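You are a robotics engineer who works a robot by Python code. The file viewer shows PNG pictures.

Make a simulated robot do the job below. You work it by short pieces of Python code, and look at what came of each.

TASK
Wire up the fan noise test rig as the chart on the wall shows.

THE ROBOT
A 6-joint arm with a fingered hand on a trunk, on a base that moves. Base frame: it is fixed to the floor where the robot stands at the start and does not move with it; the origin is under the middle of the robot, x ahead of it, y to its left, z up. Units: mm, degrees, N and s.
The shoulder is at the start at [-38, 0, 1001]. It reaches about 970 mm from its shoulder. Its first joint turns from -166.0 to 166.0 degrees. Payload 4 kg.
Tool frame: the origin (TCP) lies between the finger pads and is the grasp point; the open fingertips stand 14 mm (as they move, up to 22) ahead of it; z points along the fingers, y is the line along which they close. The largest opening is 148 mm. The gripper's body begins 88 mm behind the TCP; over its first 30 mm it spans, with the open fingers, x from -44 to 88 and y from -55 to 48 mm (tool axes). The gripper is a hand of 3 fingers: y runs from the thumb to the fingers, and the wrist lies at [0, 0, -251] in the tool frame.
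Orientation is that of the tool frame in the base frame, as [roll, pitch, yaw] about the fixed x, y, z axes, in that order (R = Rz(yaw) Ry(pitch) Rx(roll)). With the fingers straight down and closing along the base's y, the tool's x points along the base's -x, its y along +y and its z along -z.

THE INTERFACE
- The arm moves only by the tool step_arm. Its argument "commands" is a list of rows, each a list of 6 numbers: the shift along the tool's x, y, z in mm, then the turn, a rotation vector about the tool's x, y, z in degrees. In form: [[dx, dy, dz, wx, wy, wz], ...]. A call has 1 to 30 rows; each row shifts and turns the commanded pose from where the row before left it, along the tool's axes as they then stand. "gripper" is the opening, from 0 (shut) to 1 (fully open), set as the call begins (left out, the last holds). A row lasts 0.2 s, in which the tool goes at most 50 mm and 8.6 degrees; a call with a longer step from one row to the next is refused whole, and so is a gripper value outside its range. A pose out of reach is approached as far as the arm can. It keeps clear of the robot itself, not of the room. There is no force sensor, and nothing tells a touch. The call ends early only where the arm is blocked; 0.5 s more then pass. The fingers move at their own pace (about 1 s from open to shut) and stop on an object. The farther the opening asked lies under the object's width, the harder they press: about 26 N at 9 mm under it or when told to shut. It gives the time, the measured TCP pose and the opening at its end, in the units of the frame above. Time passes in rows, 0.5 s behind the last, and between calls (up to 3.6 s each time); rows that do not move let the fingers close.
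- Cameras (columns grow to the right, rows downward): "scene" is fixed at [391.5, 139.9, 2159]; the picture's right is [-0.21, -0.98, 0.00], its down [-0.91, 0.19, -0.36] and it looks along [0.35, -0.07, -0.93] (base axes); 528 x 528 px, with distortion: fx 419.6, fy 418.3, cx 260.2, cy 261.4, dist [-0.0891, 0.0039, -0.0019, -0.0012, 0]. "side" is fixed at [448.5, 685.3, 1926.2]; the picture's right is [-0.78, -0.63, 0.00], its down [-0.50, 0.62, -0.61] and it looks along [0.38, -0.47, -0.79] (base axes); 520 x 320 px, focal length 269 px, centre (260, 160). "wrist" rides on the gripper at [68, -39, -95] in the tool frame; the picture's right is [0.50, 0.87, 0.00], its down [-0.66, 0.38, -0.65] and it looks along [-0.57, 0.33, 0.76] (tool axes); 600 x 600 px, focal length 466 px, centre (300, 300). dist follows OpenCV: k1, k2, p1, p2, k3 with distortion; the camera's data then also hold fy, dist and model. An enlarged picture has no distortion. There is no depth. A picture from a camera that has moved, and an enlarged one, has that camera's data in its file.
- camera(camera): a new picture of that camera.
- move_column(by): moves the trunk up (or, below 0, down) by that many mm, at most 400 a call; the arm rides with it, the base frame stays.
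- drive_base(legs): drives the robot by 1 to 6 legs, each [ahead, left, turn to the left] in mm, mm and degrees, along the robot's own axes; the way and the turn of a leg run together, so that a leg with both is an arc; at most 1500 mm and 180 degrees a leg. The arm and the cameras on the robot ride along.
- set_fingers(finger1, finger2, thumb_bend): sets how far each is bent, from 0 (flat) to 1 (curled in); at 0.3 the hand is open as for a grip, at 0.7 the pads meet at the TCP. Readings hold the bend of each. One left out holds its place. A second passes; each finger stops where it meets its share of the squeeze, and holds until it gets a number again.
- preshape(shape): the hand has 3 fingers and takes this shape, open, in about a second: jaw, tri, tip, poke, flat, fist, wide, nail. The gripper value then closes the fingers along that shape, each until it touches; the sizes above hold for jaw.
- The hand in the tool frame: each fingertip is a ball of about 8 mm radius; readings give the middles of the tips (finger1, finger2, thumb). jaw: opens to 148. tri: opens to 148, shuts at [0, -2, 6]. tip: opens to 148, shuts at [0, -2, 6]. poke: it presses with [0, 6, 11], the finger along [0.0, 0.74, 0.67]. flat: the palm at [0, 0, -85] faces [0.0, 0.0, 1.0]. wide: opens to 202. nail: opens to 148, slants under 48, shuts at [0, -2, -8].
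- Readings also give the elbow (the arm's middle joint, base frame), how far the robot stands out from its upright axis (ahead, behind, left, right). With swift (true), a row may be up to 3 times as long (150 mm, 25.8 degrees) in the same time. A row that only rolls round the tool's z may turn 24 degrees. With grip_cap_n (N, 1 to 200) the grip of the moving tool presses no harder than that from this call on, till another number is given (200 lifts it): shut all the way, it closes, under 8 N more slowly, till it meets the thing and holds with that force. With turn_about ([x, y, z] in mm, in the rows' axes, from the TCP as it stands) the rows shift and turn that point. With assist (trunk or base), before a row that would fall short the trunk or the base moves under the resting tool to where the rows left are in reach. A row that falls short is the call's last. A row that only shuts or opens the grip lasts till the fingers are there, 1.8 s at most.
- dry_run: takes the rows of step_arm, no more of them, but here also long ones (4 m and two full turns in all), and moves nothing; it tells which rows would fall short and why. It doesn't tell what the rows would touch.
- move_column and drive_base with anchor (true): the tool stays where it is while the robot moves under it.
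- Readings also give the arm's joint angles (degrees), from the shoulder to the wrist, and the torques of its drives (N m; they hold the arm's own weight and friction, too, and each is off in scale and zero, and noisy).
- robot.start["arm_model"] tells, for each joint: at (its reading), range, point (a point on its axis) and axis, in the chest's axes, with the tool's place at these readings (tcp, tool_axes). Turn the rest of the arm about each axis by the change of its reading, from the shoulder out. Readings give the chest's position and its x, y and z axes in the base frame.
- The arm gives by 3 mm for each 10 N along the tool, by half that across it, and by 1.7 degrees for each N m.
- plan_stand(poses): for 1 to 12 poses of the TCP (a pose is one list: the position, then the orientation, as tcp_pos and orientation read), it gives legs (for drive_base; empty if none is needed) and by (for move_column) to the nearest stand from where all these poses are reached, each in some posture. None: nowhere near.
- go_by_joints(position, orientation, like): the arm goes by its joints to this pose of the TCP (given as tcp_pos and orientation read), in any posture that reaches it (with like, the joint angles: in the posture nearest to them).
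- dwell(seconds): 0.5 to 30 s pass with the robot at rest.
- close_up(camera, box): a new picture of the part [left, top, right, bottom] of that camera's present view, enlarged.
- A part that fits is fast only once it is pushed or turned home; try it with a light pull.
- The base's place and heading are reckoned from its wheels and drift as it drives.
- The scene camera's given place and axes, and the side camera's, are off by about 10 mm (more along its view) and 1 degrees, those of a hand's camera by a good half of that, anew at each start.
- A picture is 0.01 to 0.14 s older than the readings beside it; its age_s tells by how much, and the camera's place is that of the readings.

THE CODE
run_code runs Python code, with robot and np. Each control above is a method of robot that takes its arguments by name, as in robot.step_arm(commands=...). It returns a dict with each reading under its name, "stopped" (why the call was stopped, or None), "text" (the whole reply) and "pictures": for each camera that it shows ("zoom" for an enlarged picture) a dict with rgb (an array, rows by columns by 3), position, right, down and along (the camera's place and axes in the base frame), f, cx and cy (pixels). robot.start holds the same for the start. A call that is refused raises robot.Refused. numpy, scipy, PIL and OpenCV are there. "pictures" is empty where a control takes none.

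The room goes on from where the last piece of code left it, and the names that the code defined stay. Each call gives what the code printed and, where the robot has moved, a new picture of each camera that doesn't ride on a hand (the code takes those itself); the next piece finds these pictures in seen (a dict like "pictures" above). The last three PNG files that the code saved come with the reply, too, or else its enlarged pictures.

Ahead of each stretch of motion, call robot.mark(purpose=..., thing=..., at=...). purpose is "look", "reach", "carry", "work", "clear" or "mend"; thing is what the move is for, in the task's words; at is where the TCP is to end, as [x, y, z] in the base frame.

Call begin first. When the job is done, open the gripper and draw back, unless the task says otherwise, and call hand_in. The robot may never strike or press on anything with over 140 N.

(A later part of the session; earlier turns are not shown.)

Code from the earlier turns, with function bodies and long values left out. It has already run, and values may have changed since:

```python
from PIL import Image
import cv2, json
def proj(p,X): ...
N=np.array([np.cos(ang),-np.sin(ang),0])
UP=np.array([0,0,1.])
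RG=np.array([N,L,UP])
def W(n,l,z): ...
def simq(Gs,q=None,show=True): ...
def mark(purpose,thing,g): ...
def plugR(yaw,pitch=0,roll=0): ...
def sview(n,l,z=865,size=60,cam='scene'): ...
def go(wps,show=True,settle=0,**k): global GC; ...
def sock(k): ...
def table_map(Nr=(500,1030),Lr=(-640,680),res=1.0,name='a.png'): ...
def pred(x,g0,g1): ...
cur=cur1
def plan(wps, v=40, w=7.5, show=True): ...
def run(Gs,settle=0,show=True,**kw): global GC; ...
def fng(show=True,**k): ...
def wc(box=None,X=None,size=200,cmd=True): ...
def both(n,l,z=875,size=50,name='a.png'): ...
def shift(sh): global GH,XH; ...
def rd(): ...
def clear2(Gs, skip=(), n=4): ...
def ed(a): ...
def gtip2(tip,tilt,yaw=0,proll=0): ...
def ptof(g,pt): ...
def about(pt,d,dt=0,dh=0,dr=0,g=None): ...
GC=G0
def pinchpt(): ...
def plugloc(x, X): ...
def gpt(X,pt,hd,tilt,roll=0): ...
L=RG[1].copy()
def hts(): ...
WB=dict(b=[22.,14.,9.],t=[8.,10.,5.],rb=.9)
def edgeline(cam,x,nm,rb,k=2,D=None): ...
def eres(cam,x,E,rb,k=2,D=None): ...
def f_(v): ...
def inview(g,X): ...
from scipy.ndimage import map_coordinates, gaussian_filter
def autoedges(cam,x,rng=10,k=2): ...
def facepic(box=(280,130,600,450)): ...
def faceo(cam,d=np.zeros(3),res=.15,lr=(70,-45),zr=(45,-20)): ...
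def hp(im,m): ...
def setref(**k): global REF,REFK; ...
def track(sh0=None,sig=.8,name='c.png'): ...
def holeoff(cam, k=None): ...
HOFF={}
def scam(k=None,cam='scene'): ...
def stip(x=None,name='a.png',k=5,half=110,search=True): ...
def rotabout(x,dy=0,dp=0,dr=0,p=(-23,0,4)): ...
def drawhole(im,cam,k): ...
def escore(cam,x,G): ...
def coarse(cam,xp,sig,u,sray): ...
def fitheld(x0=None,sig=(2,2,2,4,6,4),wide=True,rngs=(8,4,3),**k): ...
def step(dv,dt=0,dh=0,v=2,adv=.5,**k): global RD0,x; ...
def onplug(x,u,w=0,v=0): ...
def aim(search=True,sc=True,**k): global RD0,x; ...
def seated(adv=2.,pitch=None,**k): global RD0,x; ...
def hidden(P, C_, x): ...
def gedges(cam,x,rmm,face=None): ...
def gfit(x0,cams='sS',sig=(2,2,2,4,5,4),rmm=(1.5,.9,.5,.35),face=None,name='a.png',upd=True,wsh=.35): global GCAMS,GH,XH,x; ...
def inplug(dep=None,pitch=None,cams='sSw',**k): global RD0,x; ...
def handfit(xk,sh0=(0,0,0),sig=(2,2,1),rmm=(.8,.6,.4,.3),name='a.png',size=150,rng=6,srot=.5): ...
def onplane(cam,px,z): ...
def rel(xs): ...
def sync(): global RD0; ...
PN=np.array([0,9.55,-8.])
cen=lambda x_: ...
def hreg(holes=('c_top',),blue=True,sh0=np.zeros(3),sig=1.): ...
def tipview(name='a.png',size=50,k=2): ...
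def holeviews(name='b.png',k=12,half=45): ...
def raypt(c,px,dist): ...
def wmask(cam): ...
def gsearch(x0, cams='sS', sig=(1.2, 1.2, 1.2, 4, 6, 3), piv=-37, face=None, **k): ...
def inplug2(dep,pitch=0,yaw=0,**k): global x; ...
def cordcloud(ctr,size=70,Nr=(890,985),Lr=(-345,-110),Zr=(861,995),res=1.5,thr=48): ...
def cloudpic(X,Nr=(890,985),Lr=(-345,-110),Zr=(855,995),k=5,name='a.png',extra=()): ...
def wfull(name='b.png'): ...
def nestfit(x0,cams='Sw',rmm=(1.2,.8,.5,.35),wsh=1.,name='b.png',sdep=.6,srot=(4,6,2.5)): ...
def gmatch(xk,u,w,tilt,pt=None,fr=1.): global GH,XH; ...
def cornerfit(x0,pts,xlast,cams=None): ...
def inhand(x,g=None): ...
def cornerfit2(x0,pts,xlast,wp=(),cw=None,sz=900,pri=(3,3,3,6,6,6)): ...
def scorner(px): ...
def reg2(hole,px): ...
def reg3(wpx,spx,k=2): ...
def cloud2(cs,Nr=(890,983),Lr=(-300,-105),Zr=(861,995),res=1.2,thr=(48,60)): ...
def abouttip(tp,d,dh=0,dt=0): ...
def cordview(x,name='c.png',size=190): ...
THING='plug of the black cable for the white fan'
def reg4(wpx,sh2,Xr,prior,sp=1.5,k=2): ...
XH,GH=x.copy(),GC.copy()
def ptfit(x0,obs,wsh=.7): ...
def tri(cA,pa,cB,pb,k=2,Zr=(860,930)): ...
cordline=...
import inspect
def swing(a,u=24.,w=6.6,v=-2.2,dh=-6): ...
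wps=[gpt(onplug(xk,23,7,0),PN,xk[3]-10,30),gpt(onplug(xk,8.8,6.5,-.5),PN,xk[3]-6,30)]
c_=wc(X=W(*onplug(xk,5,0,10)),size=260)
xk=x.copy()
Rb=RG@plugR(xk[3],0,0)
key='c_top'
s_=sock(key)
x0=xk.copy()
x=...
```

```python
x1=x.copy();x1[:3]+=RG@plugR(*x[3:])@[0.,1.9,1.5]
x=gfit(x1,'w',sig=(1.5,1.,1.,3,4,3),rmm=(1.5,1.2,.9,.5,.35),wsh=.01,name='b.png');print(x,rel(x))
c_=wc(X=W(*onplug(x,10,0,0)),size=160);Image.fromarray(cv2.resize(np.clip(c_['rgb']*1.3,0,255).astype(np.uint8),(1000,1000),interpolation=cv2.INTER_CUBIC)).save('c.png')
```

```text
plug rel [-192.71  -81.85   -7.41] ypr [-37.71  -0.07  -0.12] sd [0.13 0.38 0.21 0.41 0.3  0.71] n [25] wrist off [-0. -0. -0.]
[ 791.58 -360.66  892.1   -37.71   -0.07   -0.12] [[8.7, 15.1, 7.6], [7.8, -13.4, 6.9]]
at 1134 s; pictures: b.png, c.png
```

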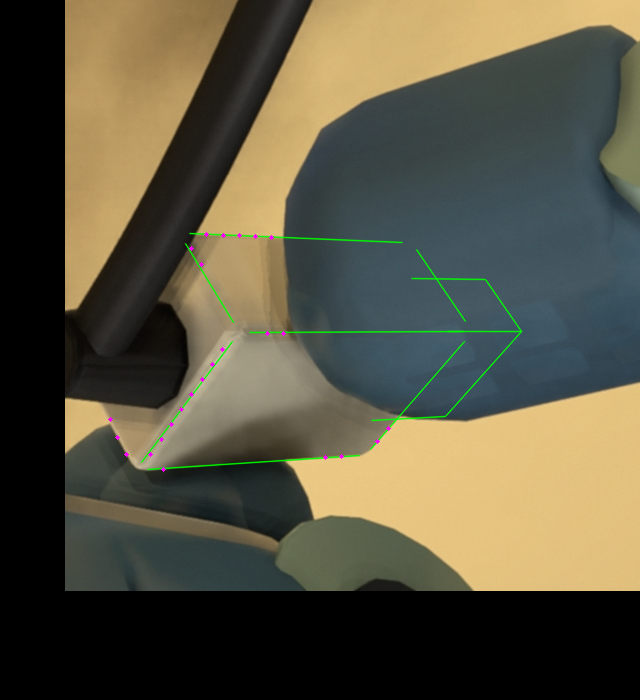

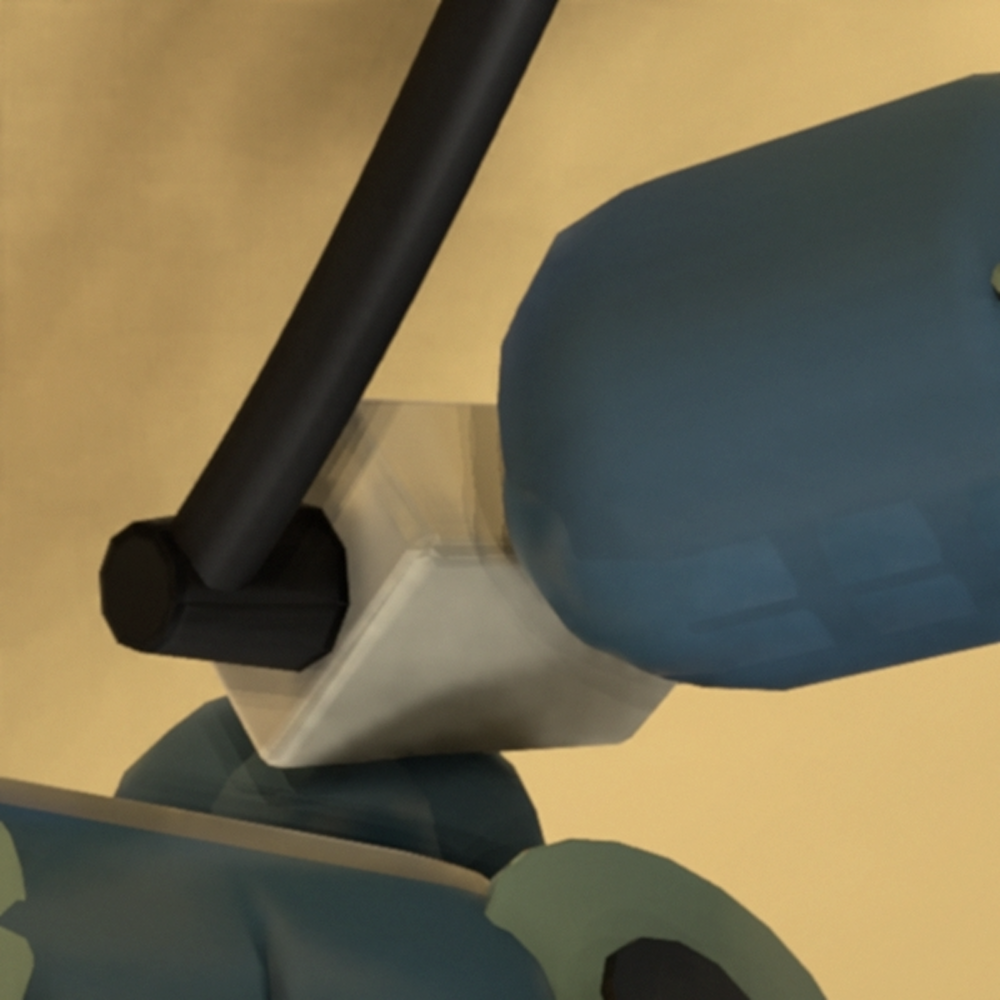

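```python
pp=pinchpt()
for tip,tl in (([972,-281,945],31),([990,-281,972],38),([1000,-281,975],42),([1005,-281,972],42),([985,-281,985],36)):
    g=gtip2(np.array(tip,float),tl,0,0);print(tip,tl,g.round(1),clear2([g]))
wp=[gpt(np.array([825,-332,940.]),pp,-29,31),gpt(np.array([897,-292,968.]),pp,-10,35),gtip2(np.array([998,s_[1]-2,975.]),41,0,0),gtip2(np.array([974,s_[1]-2,958.]),35,0,0),gtip2(s_+[-5,-3,3],30,0,0)]
Gs,ok=plan(wp,v=22,w=5);simq(Gs);print(clear2(Gs),len(Gs))
for g in Gs: print(g.round(1),pred(XH,GH,g)[:3].round(0),clear2([g])[:2])
```

```text
[972, -281, 945] 31 [ 951.2 -281.2  950.1   -0.8   31.     0.1] [(19.6, 'device', 'f1dip'), (20.8, 'device', 'f2dip'), (32.7, 'device', 'thtip'), (46.3, 'c_side', 'f2tipdip')]
[990, -281, 972] 38 [ 968.7 -281.2  974.5   -0.7   38.     0.2] [(22.4, 'device', 'f2tip'), (22.6, 'device', 'f1tip'), (27.9, 'fans', 'f1pip'), (29.9, 'fans', 'f2pip')]
[1000, -281, 975] 42 [ 978.6 -281.2  976.    -0.7   42.     0.3] [(19.9, 'device', 'f2tip'), (20.5, 'device', 'f1tip'), (21.8, 'fans', 'f1pip'), (23.8, 'fans', 'f2pip')]
[1005, -281, 972] 42 [ 983.6 -281.2  973.    -0.7   42.     0.3] [(16.1, 'device', 'f2tip'), (16.9, 'device', 'f1tip'), (20.9, 'fans', 'f1pip'), (22.0, 'panel', 'f1dip')]
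[985, -281, 985] 36 [ 963.8 -281.2  988.3   -0.8   36.     0.2] [(24.6, 'fans', 'f1pip'), (26.7, 'fans', 'f2pip'), (28.9, 'fans', 'thtip'), (36.8, 'device', 'f2tip')]
17 rows 1 0 every row is in reach []
n 17 end q [ 25.  22.  78.  25.  43. -37.] min [ 25.   3.  77.   8.  27. -44.] max [ 33.  22. 110.  34.  44.   1.] step [1. 2. 4. 4. 3. 6.] err 0.0
[(6.8, 'c_side', 'f2dip'), (9.8, 'device', 'f1dip'), (10.0, 'c_rear', 'f1dip'), (11.4, 'device', 'f2dip')] 17
[ 782.5 -346.8  904.9  -37.3   30.     0. ] [ 799. -359.  899.] [(38.2, 'table', 'f2tip'), (38.8, 'table', 'f1tip')]
[ 797.9 -342.8  918.9  -34.6   30.3    0. ] [ 815. -354.  914.] [(52.2, 'table', 'f2tip'), (52.7, 'table', 'f1tip')]
[ 814.2 -337.5  931.4  -31.4   30.7    0. ] [ 832. -348.  926.] [(64.6, 'table', 'f2tip'), (65.2, 'table', 'f1tip')]
[ 831.6 -330.8  941.5  -27.6   31.2    0. ] [ 850. -340.  936.] [(74.7, 'table', 'f2tip'), (75.3, 'table', 'f1tip')]
[ 848.3 -321.   949.7  -23.    31.9    0. ] [ 868. -329.  945.] [(82.9, 'table', 'f2tip'), (83.5, 'table', 'f1tip')]
[ 864.  -310.3  956.3  -18.2   32.8    0. ] [ 884. -316.  952.] [(89.5, 'table', 'f2tip'), (90.1, 'table', 'f1tip')]
[ 881.  -300.   962.1  -13.6   33.9    0. ] [ 902. -304.  958.] [(83.9, 'device', 'f1dip'), (93.1, 'c_rear', 'f1dip')]
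[ 900.1 -292.7  966.7   -9.7   35.1    0. ] [ 921. -296.  963.] [(69.3, 'device', 'f1dip'), (80.0, 'device', 'f2dip')]
[ 920.4 -288.8  969.9   -6.9   36.6    0. ] [ 941. -291.  967.] [(54.0, 'device', 'f1dip'), (61.1, 'device', 'f2tipdip')]
[ 940.8 -285.6  972.5   -4.5   38.1    0.1] [ 962. -287.  970.] [(40.3, 'device', 'f1tipdip'), (42.9, 'device', 'f2tip')]
[ 961.3 -282.9  974.8   -2.3   39.8    0.2] [ 983. -283.  973.] [(26.9, 'device', 'f1tip'), (27.4, 'device', 'f2tip')]
[ 971.7 -281.   974.5   -0.7   40.     0.2] [ 993. -281.  973.] [(20.9, 'device', 'f2tip'), (21.2, 'device', 'f1tip')]
[ 954.1 -281.   964.4   -0.8   35.7    0.2] [ 975. -281.  961.] [(25.8, 'device', 'f1tipdip'), (26.3, 'device', 'f2tipdip')]
[ 953.3 -281.3  943.6   -0.8   32.2    0.1] [ 974. -281.  939.] [(15.9, 'device', 'f1dip'), (17.4, 'device', 'f2dip')]
[ 955.6 -281.7  922.5   -0.8   30.5    0.1] [ 976. -281.  917.] [(12.9, 'device', 'f1dip'), (14.4, 'device', 'f2dip')]
[ 957.6 -281.9  912.1   -0.8   30.1    0.1] [ 978. -282.  907.] [(10.5, 'c_side', 'f2dip'), (10.8, 'device', 'f1dip')]
[ 958.6 -282.   908.    -0.8   30.     0.1] [ 979. -282.  903.] [(6.8, 'c_side', 'f2dip'), (9.8, 'device', 'f1dip')]
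at 1134 s; pictures: scene, side
```

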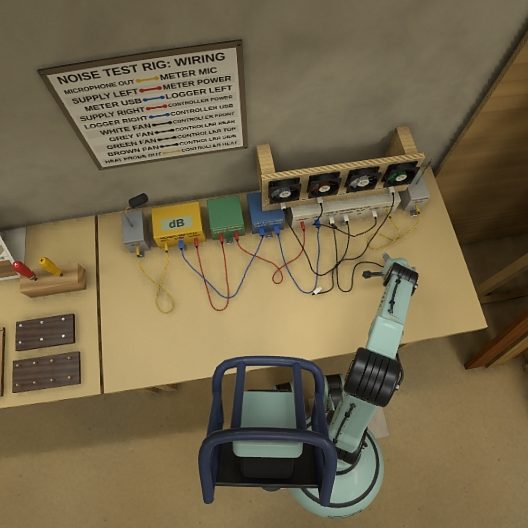

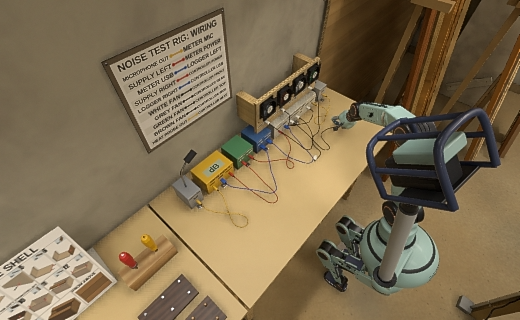

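```python
run(Gs,settle=1)
x=gfit(pred(XH,GH,GC),'w',sig=(1.5,1.,1.,3,4,3),rmm=(1.5,1.2,.9,.5,.35),wsh=.01,name='a.png');print(rel(x),cur['joint torques'])
key='c_rear';s_=sock(key)
xr=gfit(np.r_[s_+[8.1,0,0],0,1,0],'sS',sig=(.5,.3,.3,2,3,1.5),rmm=(1,.8,.5,.35),face=s_[0],upd=False,name='d.png')
key='c_top';s_=sock(key)
sh2=handfit(xr,sh0=(-3,1.8,0),sig=(1.5,1.5,1.5),rng=4.2,name='b.png',size=190,srot=1.)
t=table_map((660,1030),(-450,-40),.4,'c.png');tipview('d.png')
```

```text
t 1138.0 g [ 956.09 -285.06  907.37   -0.63   29.8     0.1 ] err [-2.48 -3.02 -0.6   0.14 -0.2  -0.02] q [ 25.5  21.9  77.5  25.1  43.2 -37.6] tips [[15.3, 7.9, -10.2], [-13.2, 7.1, -10.0]]
plug rel [-4.74 -3.21  3.12] ypr [ 0.23  1.24 -0.82] sd [0.27 0.29 0.21 0.34 0.3  0.67] n [33] wrist off [ 0. -0. -0.]
[[8.7, 15.2, 8.2], [7.6, -13.2, 7.2]] [3.28, -21.02, 0.34, -7.08, 0.35, -0.51, 0.06]
plug rel [ 8.24 -0.08 -0.04] ypr [ 0.22 -0.76 -2.05] sd [0.05 0.09 0.16 0.25 0.42 0.42] n [67, 66] wrist off 
hand shift [-2.6  -1.11  0.44] rot [0.02 1.73 1.12] ray [ 0.85 -0.14 -0.51] n 45
at 1138 s; pictures: scene, side, b.png, c.png, d.png
```

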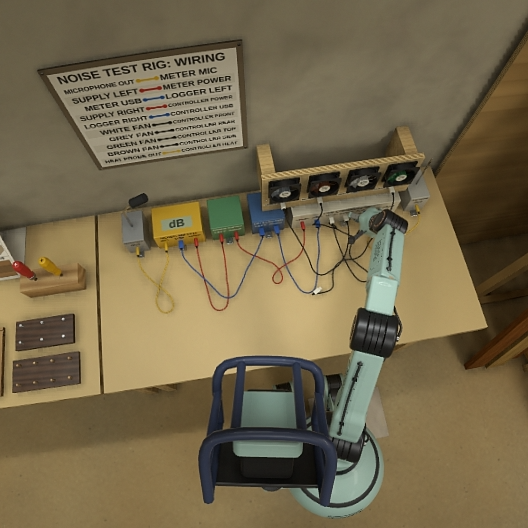

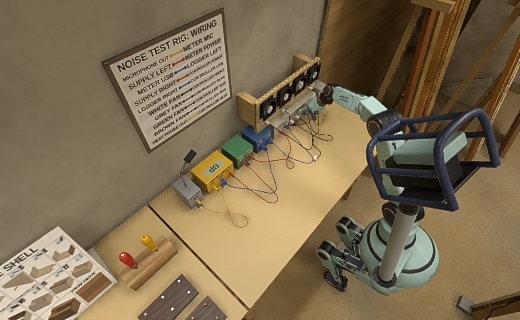

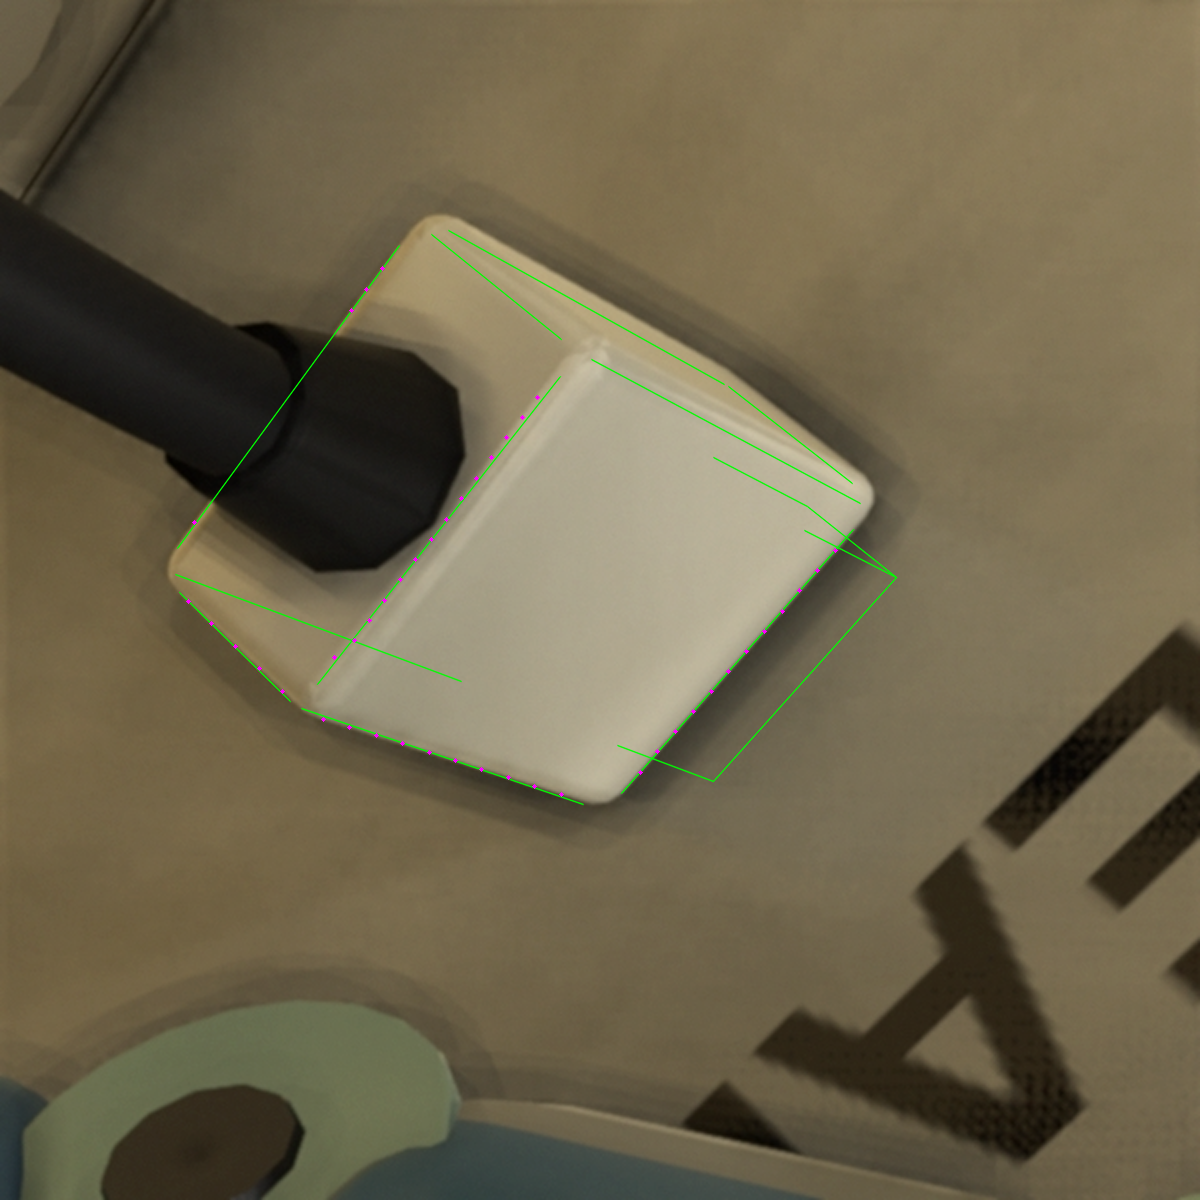

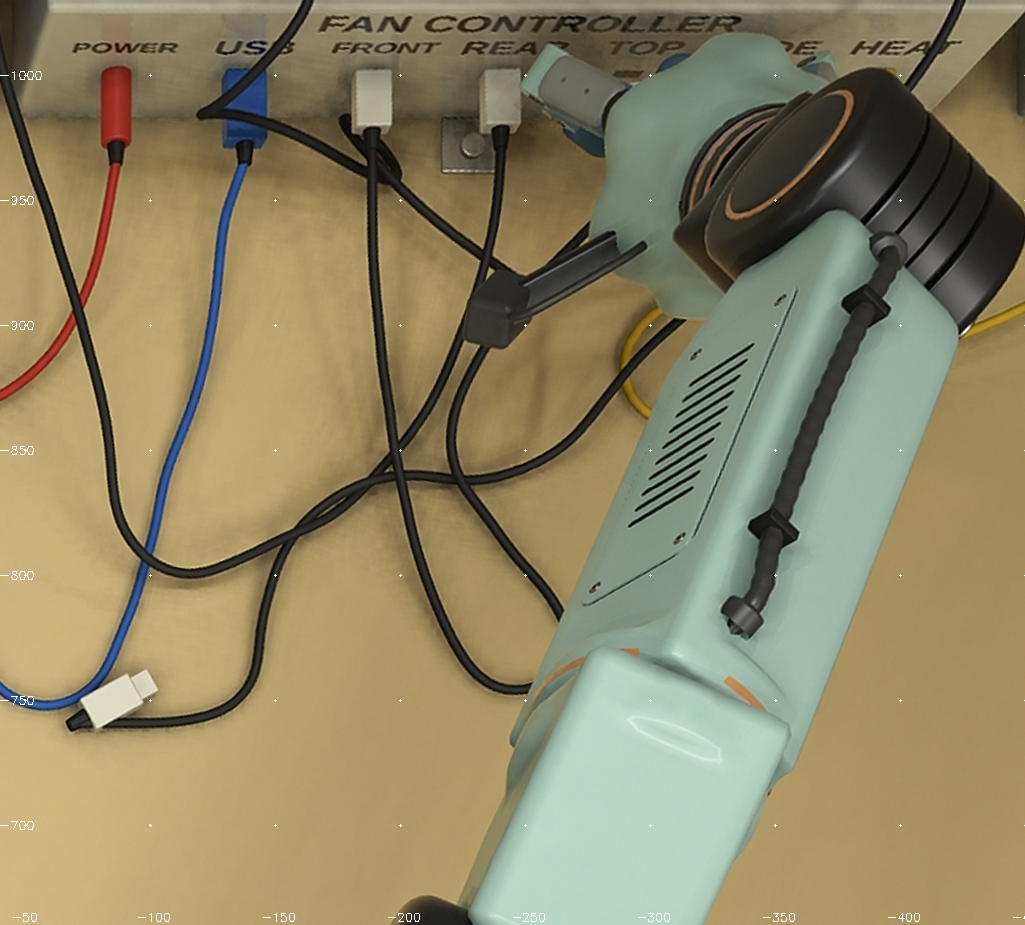

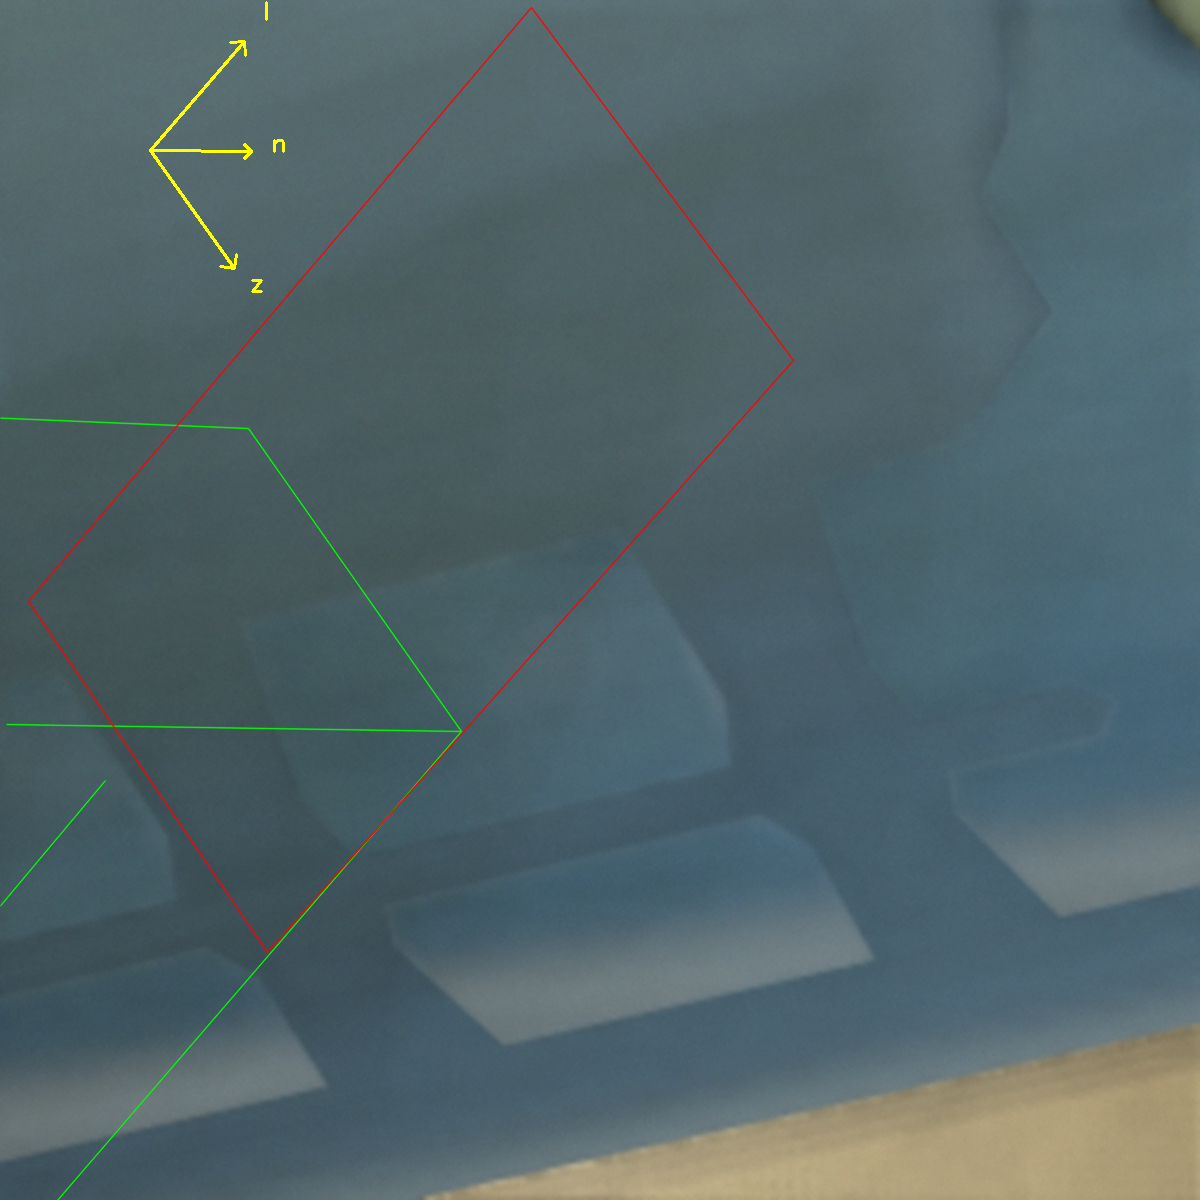

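```python
wfull('a.png'); holeviews('b.png'); both(*(s_+[-25,10,0]),30,'c.png'); print(WB)
```

```text
{'b': [22.0, 14.0, 9.0], 't': [8.0, 9.6, 5.0], 'rb': np.float64(1.1637747547953214)}
at 1138 s; pictures: a.png, b.png, c.png
```

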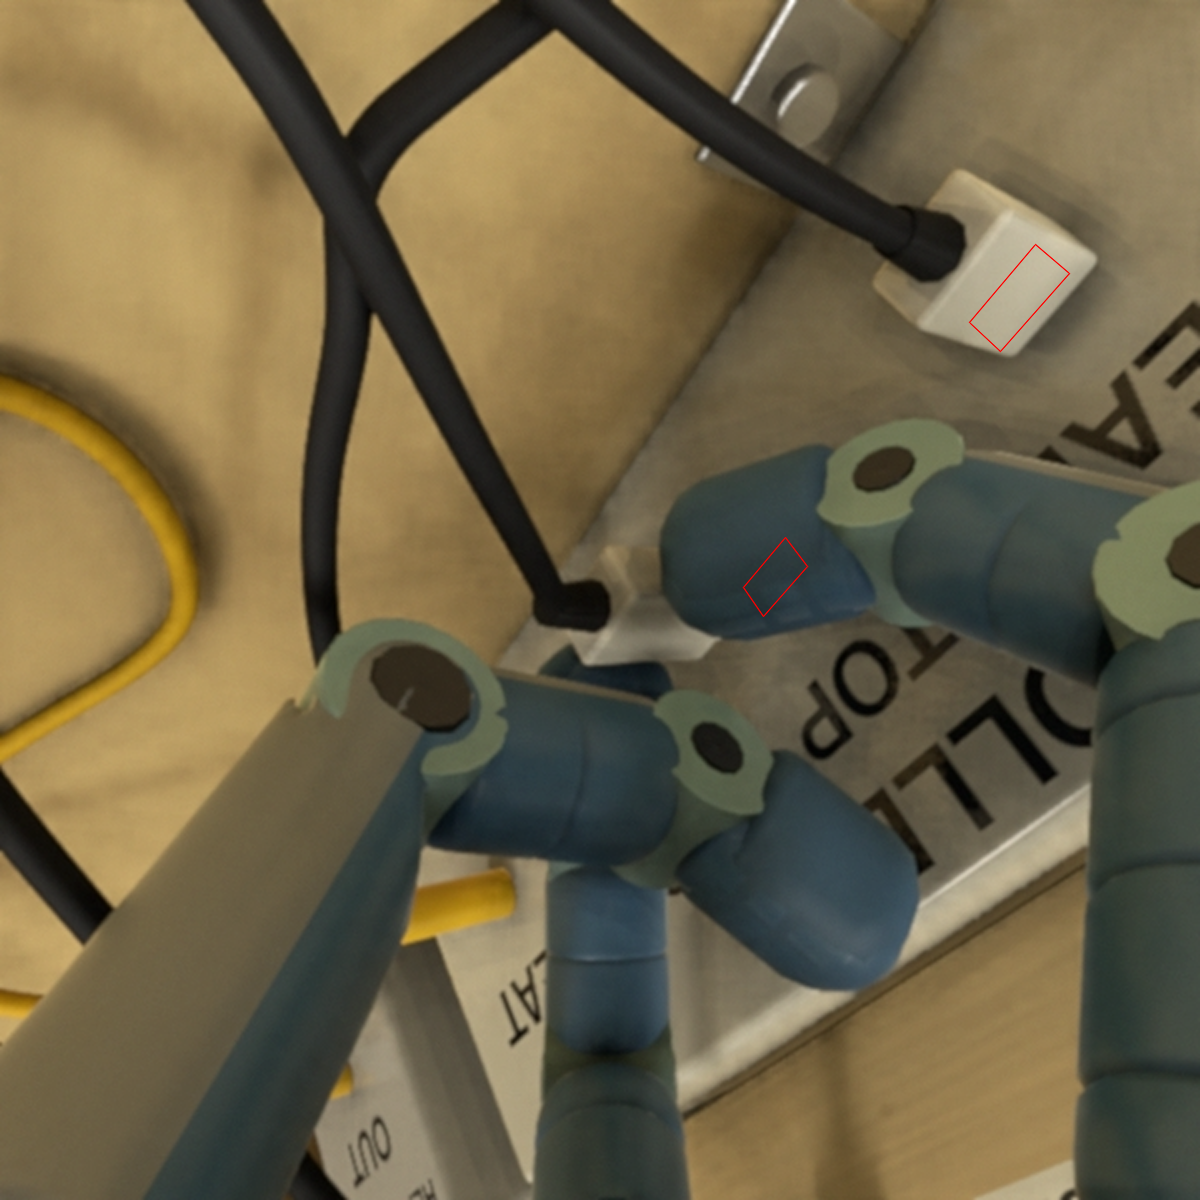

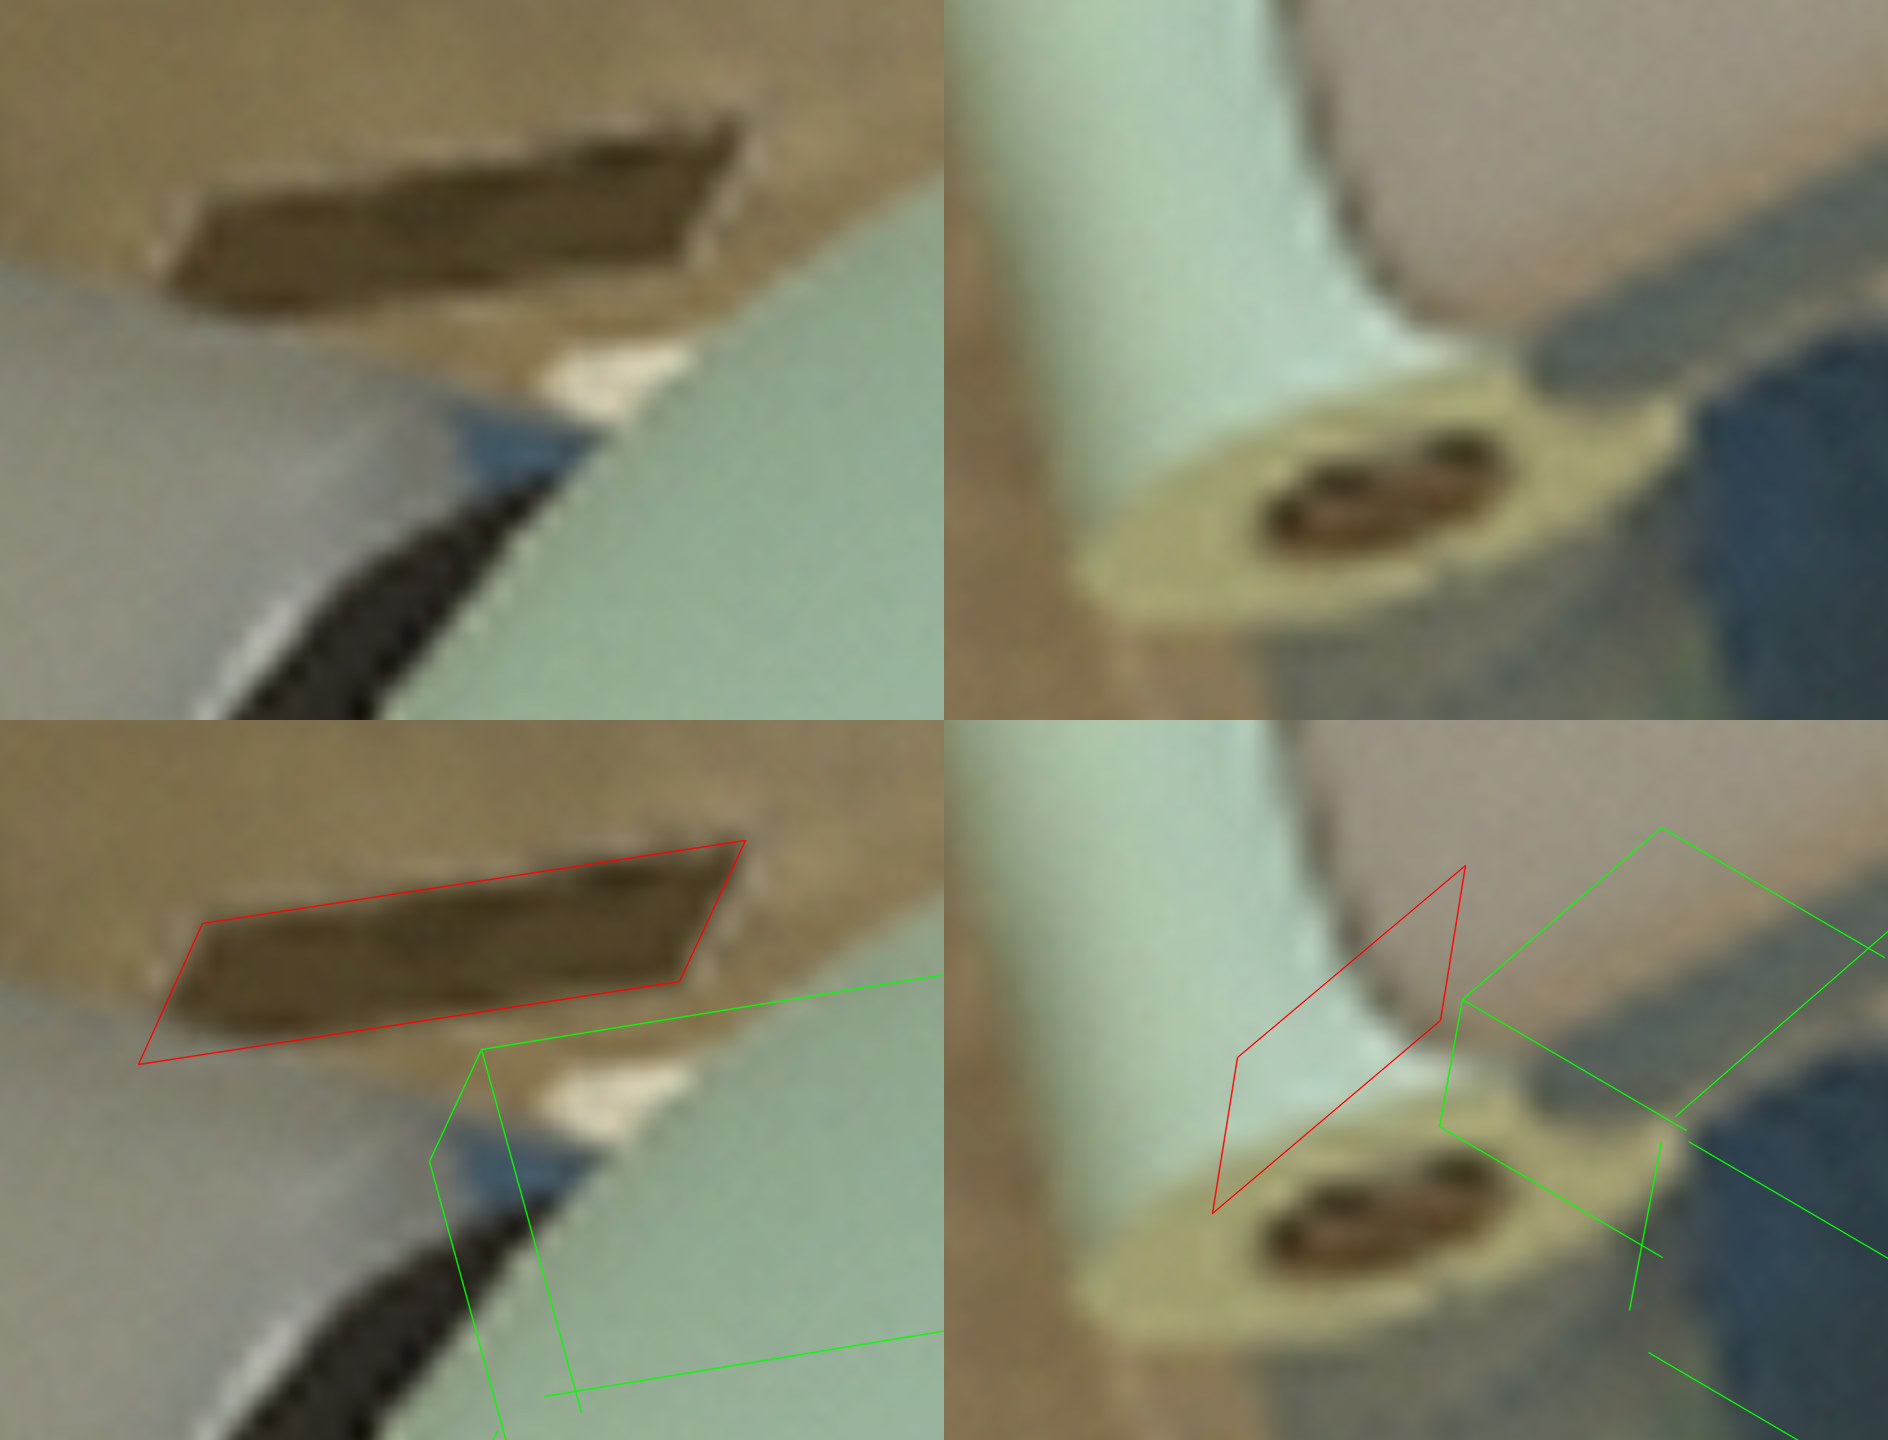

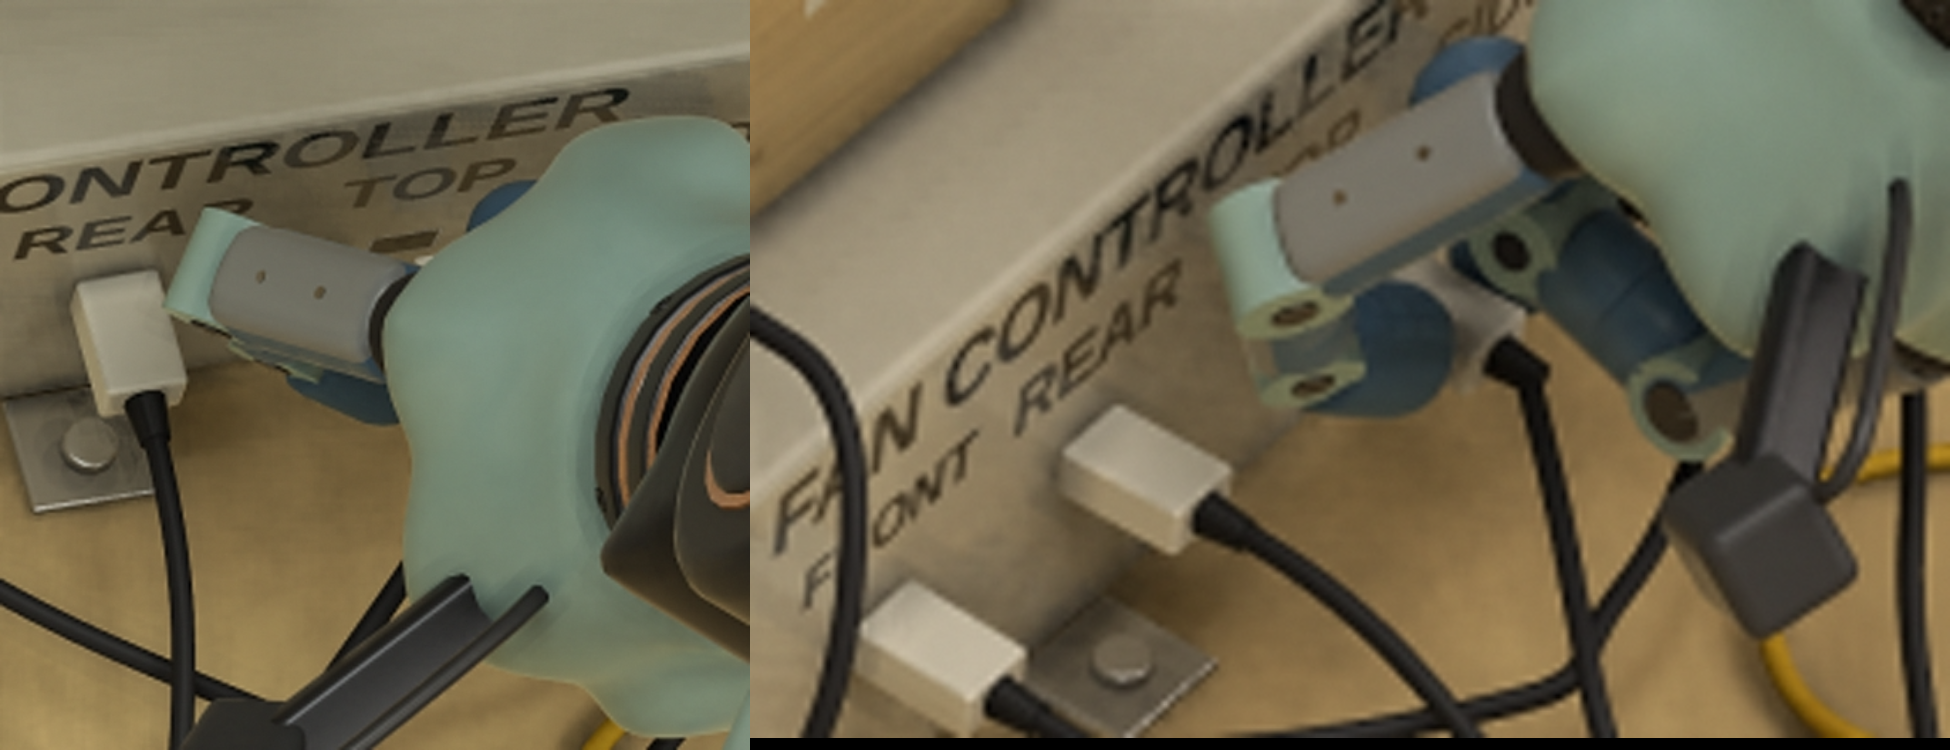

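```python
J,d=scorner((536,356));print(J,d)
cw=wc(X=W(*s_),size=100);cp=RG@cw['position'];print('wrist cam',cp)
def facemap(c,Lr=(-330,-205),Zr=(862,948),res=.15,n=None):
    Ls=np.arange(Lr[1],Lr[0],-res);Zs=np.arange(Zr[1],Zr[0],-res);ZZ,LL=np.meshgrid(Zs,Ls,indexing='ij');X=(s_[0] if n is None else n)*N+LL[...,None]*L+ZZ[...,None]*UP
    uv=proj(c,X);return cv2.remap(c['rgb'],uv[...,0].astype(np.float32),uv[...,1].astype(np.float32),cv2.INTER_CUBIC)
print(W(1,2,3),1*N+2*L+3*UP,HOFF)
cs=sview(s_[0],-265,915,50);cwf=wc(box=[0,0,600,600])
if ('c_top','scene') in HOFF: pass
A=facemap(cs);B=facemap(cwf)
Image.fromarray(np.hstack([A,B])).save('a.png')
```

```text
[[-0.25 -0.99  0.22]
 [-0.89  0.15 -0.47]] [1.11 0.54]
wrist cam [ 873.57 -212.83  961.7 ]
[1.11 1.94 3.  ] [1.11 1.94 3.  ] {('c_side', 'scene'): array([0. , 0.2]), ('c_side', 'side'): array([-1.2,  0.4]), ('c_front', 'scene'): array([0.2, 0. ]), ('c_front', 'side'): array([-0.4,  0.2]), ('c_rear', 'scene'): array([-0.4,  0.2]), ('c_rear', 'side'): array([-0.6,  0.4]), ('c_top', 'scene'): array([ 0. , -0.4]), ('c_top', 'side'): array([-1.2,  0.4]), ('f_grey', 'side'): array([-0.2,  0.3]), ('f_brown', 'side'): array([ 0.8, -0.8]), ('f_white', 'side'): array([0.4, 0. ]), ('f_green', 'side'): array([ 0.4, -1.2]), ('f_brown', 'scene'): array([ 2.3, -0.6]), ('f_green', 'scene'): array([ 3. , -1.1]), ('f_grey', 'scene'): array([-0.2, -0.2])}
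at 1138 s; pictures: a.png
```

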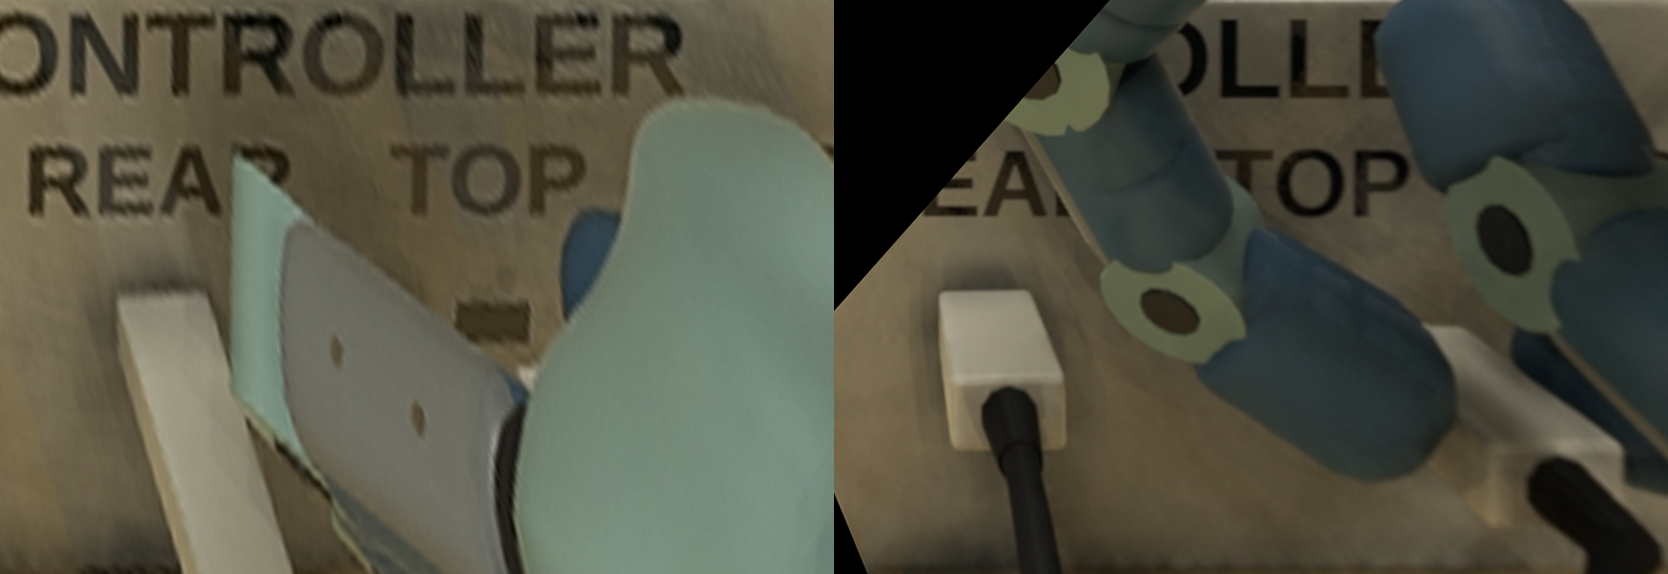

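```python
from scipy.ndimage import map_coordinates
REF=sview(s_[0],-265,915,50);REF['cy']+=HOFF['c_top','scene'][1]*14/50*0
def textreg(patches,cw=None,sh0=(0,0,0),ref=None,show='a.png'):
    ref=ref or REF;cw=cw or wc(box=[0,0,600,600]);res=.15;out=[];V=[]
    def smp(c,l0,l1,z0,z1,dp=np.zeros(3)):
        Ls=np.arange(l1,l0,-res);Zs=np.arange(z1,z0,-res);ZZ,LL=np.meshgrid(Zs,Ls,indexing='ij');X=(s_[0]-dp[0])*N+(LL[...,None]-dp[1])*L+(ZZ[...,None]-dp[2])*UP;uv=proj(c,X)
        g=cv2.remap(c['rgb'][...,0].astype(np.float32),uv[...,0].astype(np.float32),uv[...,1].astype(np.float32),cv2.INTER_CUBIC);return g
    prep=lambda g,b:np.clip(gaussian_filter(g,b)/np.percentile(g,75),.72,.97).astype(np.float32)
    sh=np.array(sh0,float);cp=RG@cw['position']
    for it in range(2):
        A_=[];b_=[];V=[]
        for l0,l1,z0,z1 in patches:
            m=4.5 if it==0 else 1.5;a=prep(smp(ref,l0-m,l1+m,z0-m,z1+m),1.);b=prep(smp(cw,l0,l1,z0,z1,sh),(3,2));r=cv2.matchTemplate(a,b,cv2.TM_CCOEFF_NORMED);i,j=np.unravel_index(r.argmax(),r.shape)
            sp=lambda y0,y1,y2:(y0-y2)/(2*(y0-2*y1+y2));di=i+(sp(*r[i-1:i+2,j]) if 0<i<r.shape[0]-1 else 0);dj=j+(sp(*r[i,j-1:j+2]) if 0<j<r.shape[1]-1 else 0)
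            dl=m-dj*res;dz=m-di*res;u=np.array([s_[0],(l0+l1)/2,(z0+z1)/2])-cp-sh;Jl=np.array([-u[1]/u[0],1,0]);Jz=np.array([-u[2]/u[0],0,1])
            A_+=[Jl,Jz];b_+=[dl+Jl@sh,dz+Jz@sh];V.append(np.vstack([a[i:i+b.shape[0],j:j+b.shape[1]],b]))
            if it: print('patch',round(dl,2),round(dz,2),'ncc',r.max().round(2))
        A_,b_=np.array(A_),np.array(b_);sh=np.linalg.lstsq(np.vstack([A_/.2,np.eye(3)/3]),np.r_[b_/.2,np.array(sh0)/3],rcond=None)[0];print('text',sh,(A_@sh-b_).round(2))
    h=max(v.shape[0] for v in V);Image.fromarray(cv2.resize(((np.hstack([np.pad(v,((0,h-v.shape[0]),(0,6)),constant_values=.72) for v in V])-.72)*1000).astype(np.uint8),None,fx=3,fy=3)).save(show);return A_,b_
px2=lambda x0,x1,y0,y1:(-205-x1*.15,-205-x0*.15,948-y1*.15,948-y0*.15)
PT=[px2(125,205,150,222),px2(452,590,138,225),px2(385,530,8,105)]
At,bt=textreg(PT,sh0=(-2,-1,0))
u=onplug(xr,8)-cp-sh2;u/=np.linalg.norm(u);Pp=np.eye(3)-np.outer(u,u)
A_=np.vstack([At/.25,J/.15,Pp/.4]);b_=np.r_[bt/.25,d/.15,Pp@sh2/.4];o=np.linalg.lstsq(A_,b_,rcond=None)[0];print(o,(A_@o-b_).round(1))
```

```text
text [-0.55 -1.2   0.73] [ 0.09  0.15 -0.02  0.04 -0.07 -0.19]
patch -0.13 -0.09 ncc 0.89
patch 0.07 -0.02 ncc 0.84
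patch 0.08 0.07 ncc 0.88
text [-0.3  -1.3   0.64] [ 0.07  0.09 -0.01  0.02 -0.05 -0.12]
[-1.13 -0.84  0.76] [ 1.6 -0.4 -0.3 -0.7 -0.1 -0.7  1.1 -0.1  1.5  1.   2.2]
at 1138 s; pictures: a.png
```

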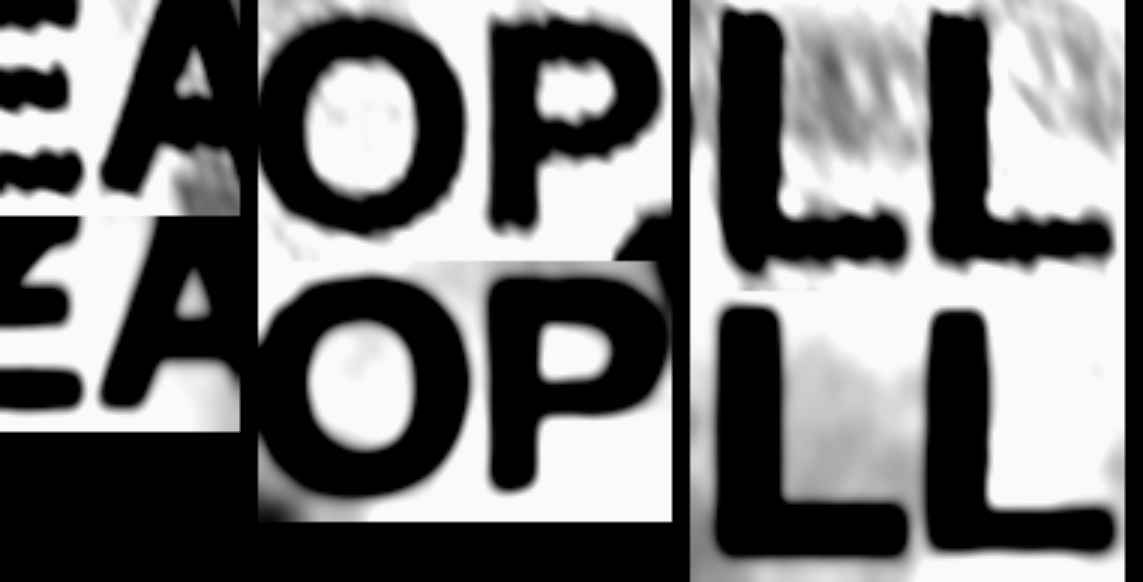

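```python
shift(o);RD0=rd()
g=gtip2(s_+[-1.3,0,.4],29,0,0);print(g,pred(XH,GH,g)[3:],clear2([g])[:3])
go([g],cmd=True,v=4,w=2,settle=1)
x=gfit(pred(XH,GH,GC),'w',sig=(1,1,1,2,3,2),name='c.png');print(rel(x),rd()-RD0)
At,bt=textreg(PT,sh0=(0,0,0),show='d.png')
tipview('a.png');holeviews('b.png');wfull('c.png')
```

```text
[ 962.11 -278.83  905.61   -1.     29.      0.92] [ 0.    0.26 -0.  ] [(6.0, 'device', 'f1dip'), (6.5, 'c_rear', 'f1dip'), (6.6, 'c_side', 'f2dip')]
t 1138.8 g [ 961.23 -281.3   905.13   -1.13   29.      1.1 ] err [-0.88 -2.46 -0.48 -0.14  0.    0.18] q [ 25.   22.9  75.8  24.5  44.5 -35.7] tips [[15.3, 7.9, -10.2], [-13.2, 7.1, -10.0]]
plug rel [-1.29  0.01  0.45] ypr [0.03 0.37 0.32] sd [0.42 0.43 0.39 0.39 0.32 0.74] n [29] wrist off [0. 0. 0.]
[[8.7, 15.3, 8.1], [7.6, -13.2, 7.2]] [ 0.48 -0.28  0.88]
text [ 0.97 -1.15  0.87] [ 0.06 -0.06 -0.03  0.18 -0.03 -0.13]
patch -0.07 0.0 ncc 0.84
patch 0.05 -0.19 ncc 0.71
patch 0.05 0.0 ncc 0.72
text [ 1.1  -1.19  0.77] [ 0.05 -0.06 -0.01  0.13 -0.03 -0.08]
at 1139 s; pictures: scene, side, a.png, b.png, c.png
```

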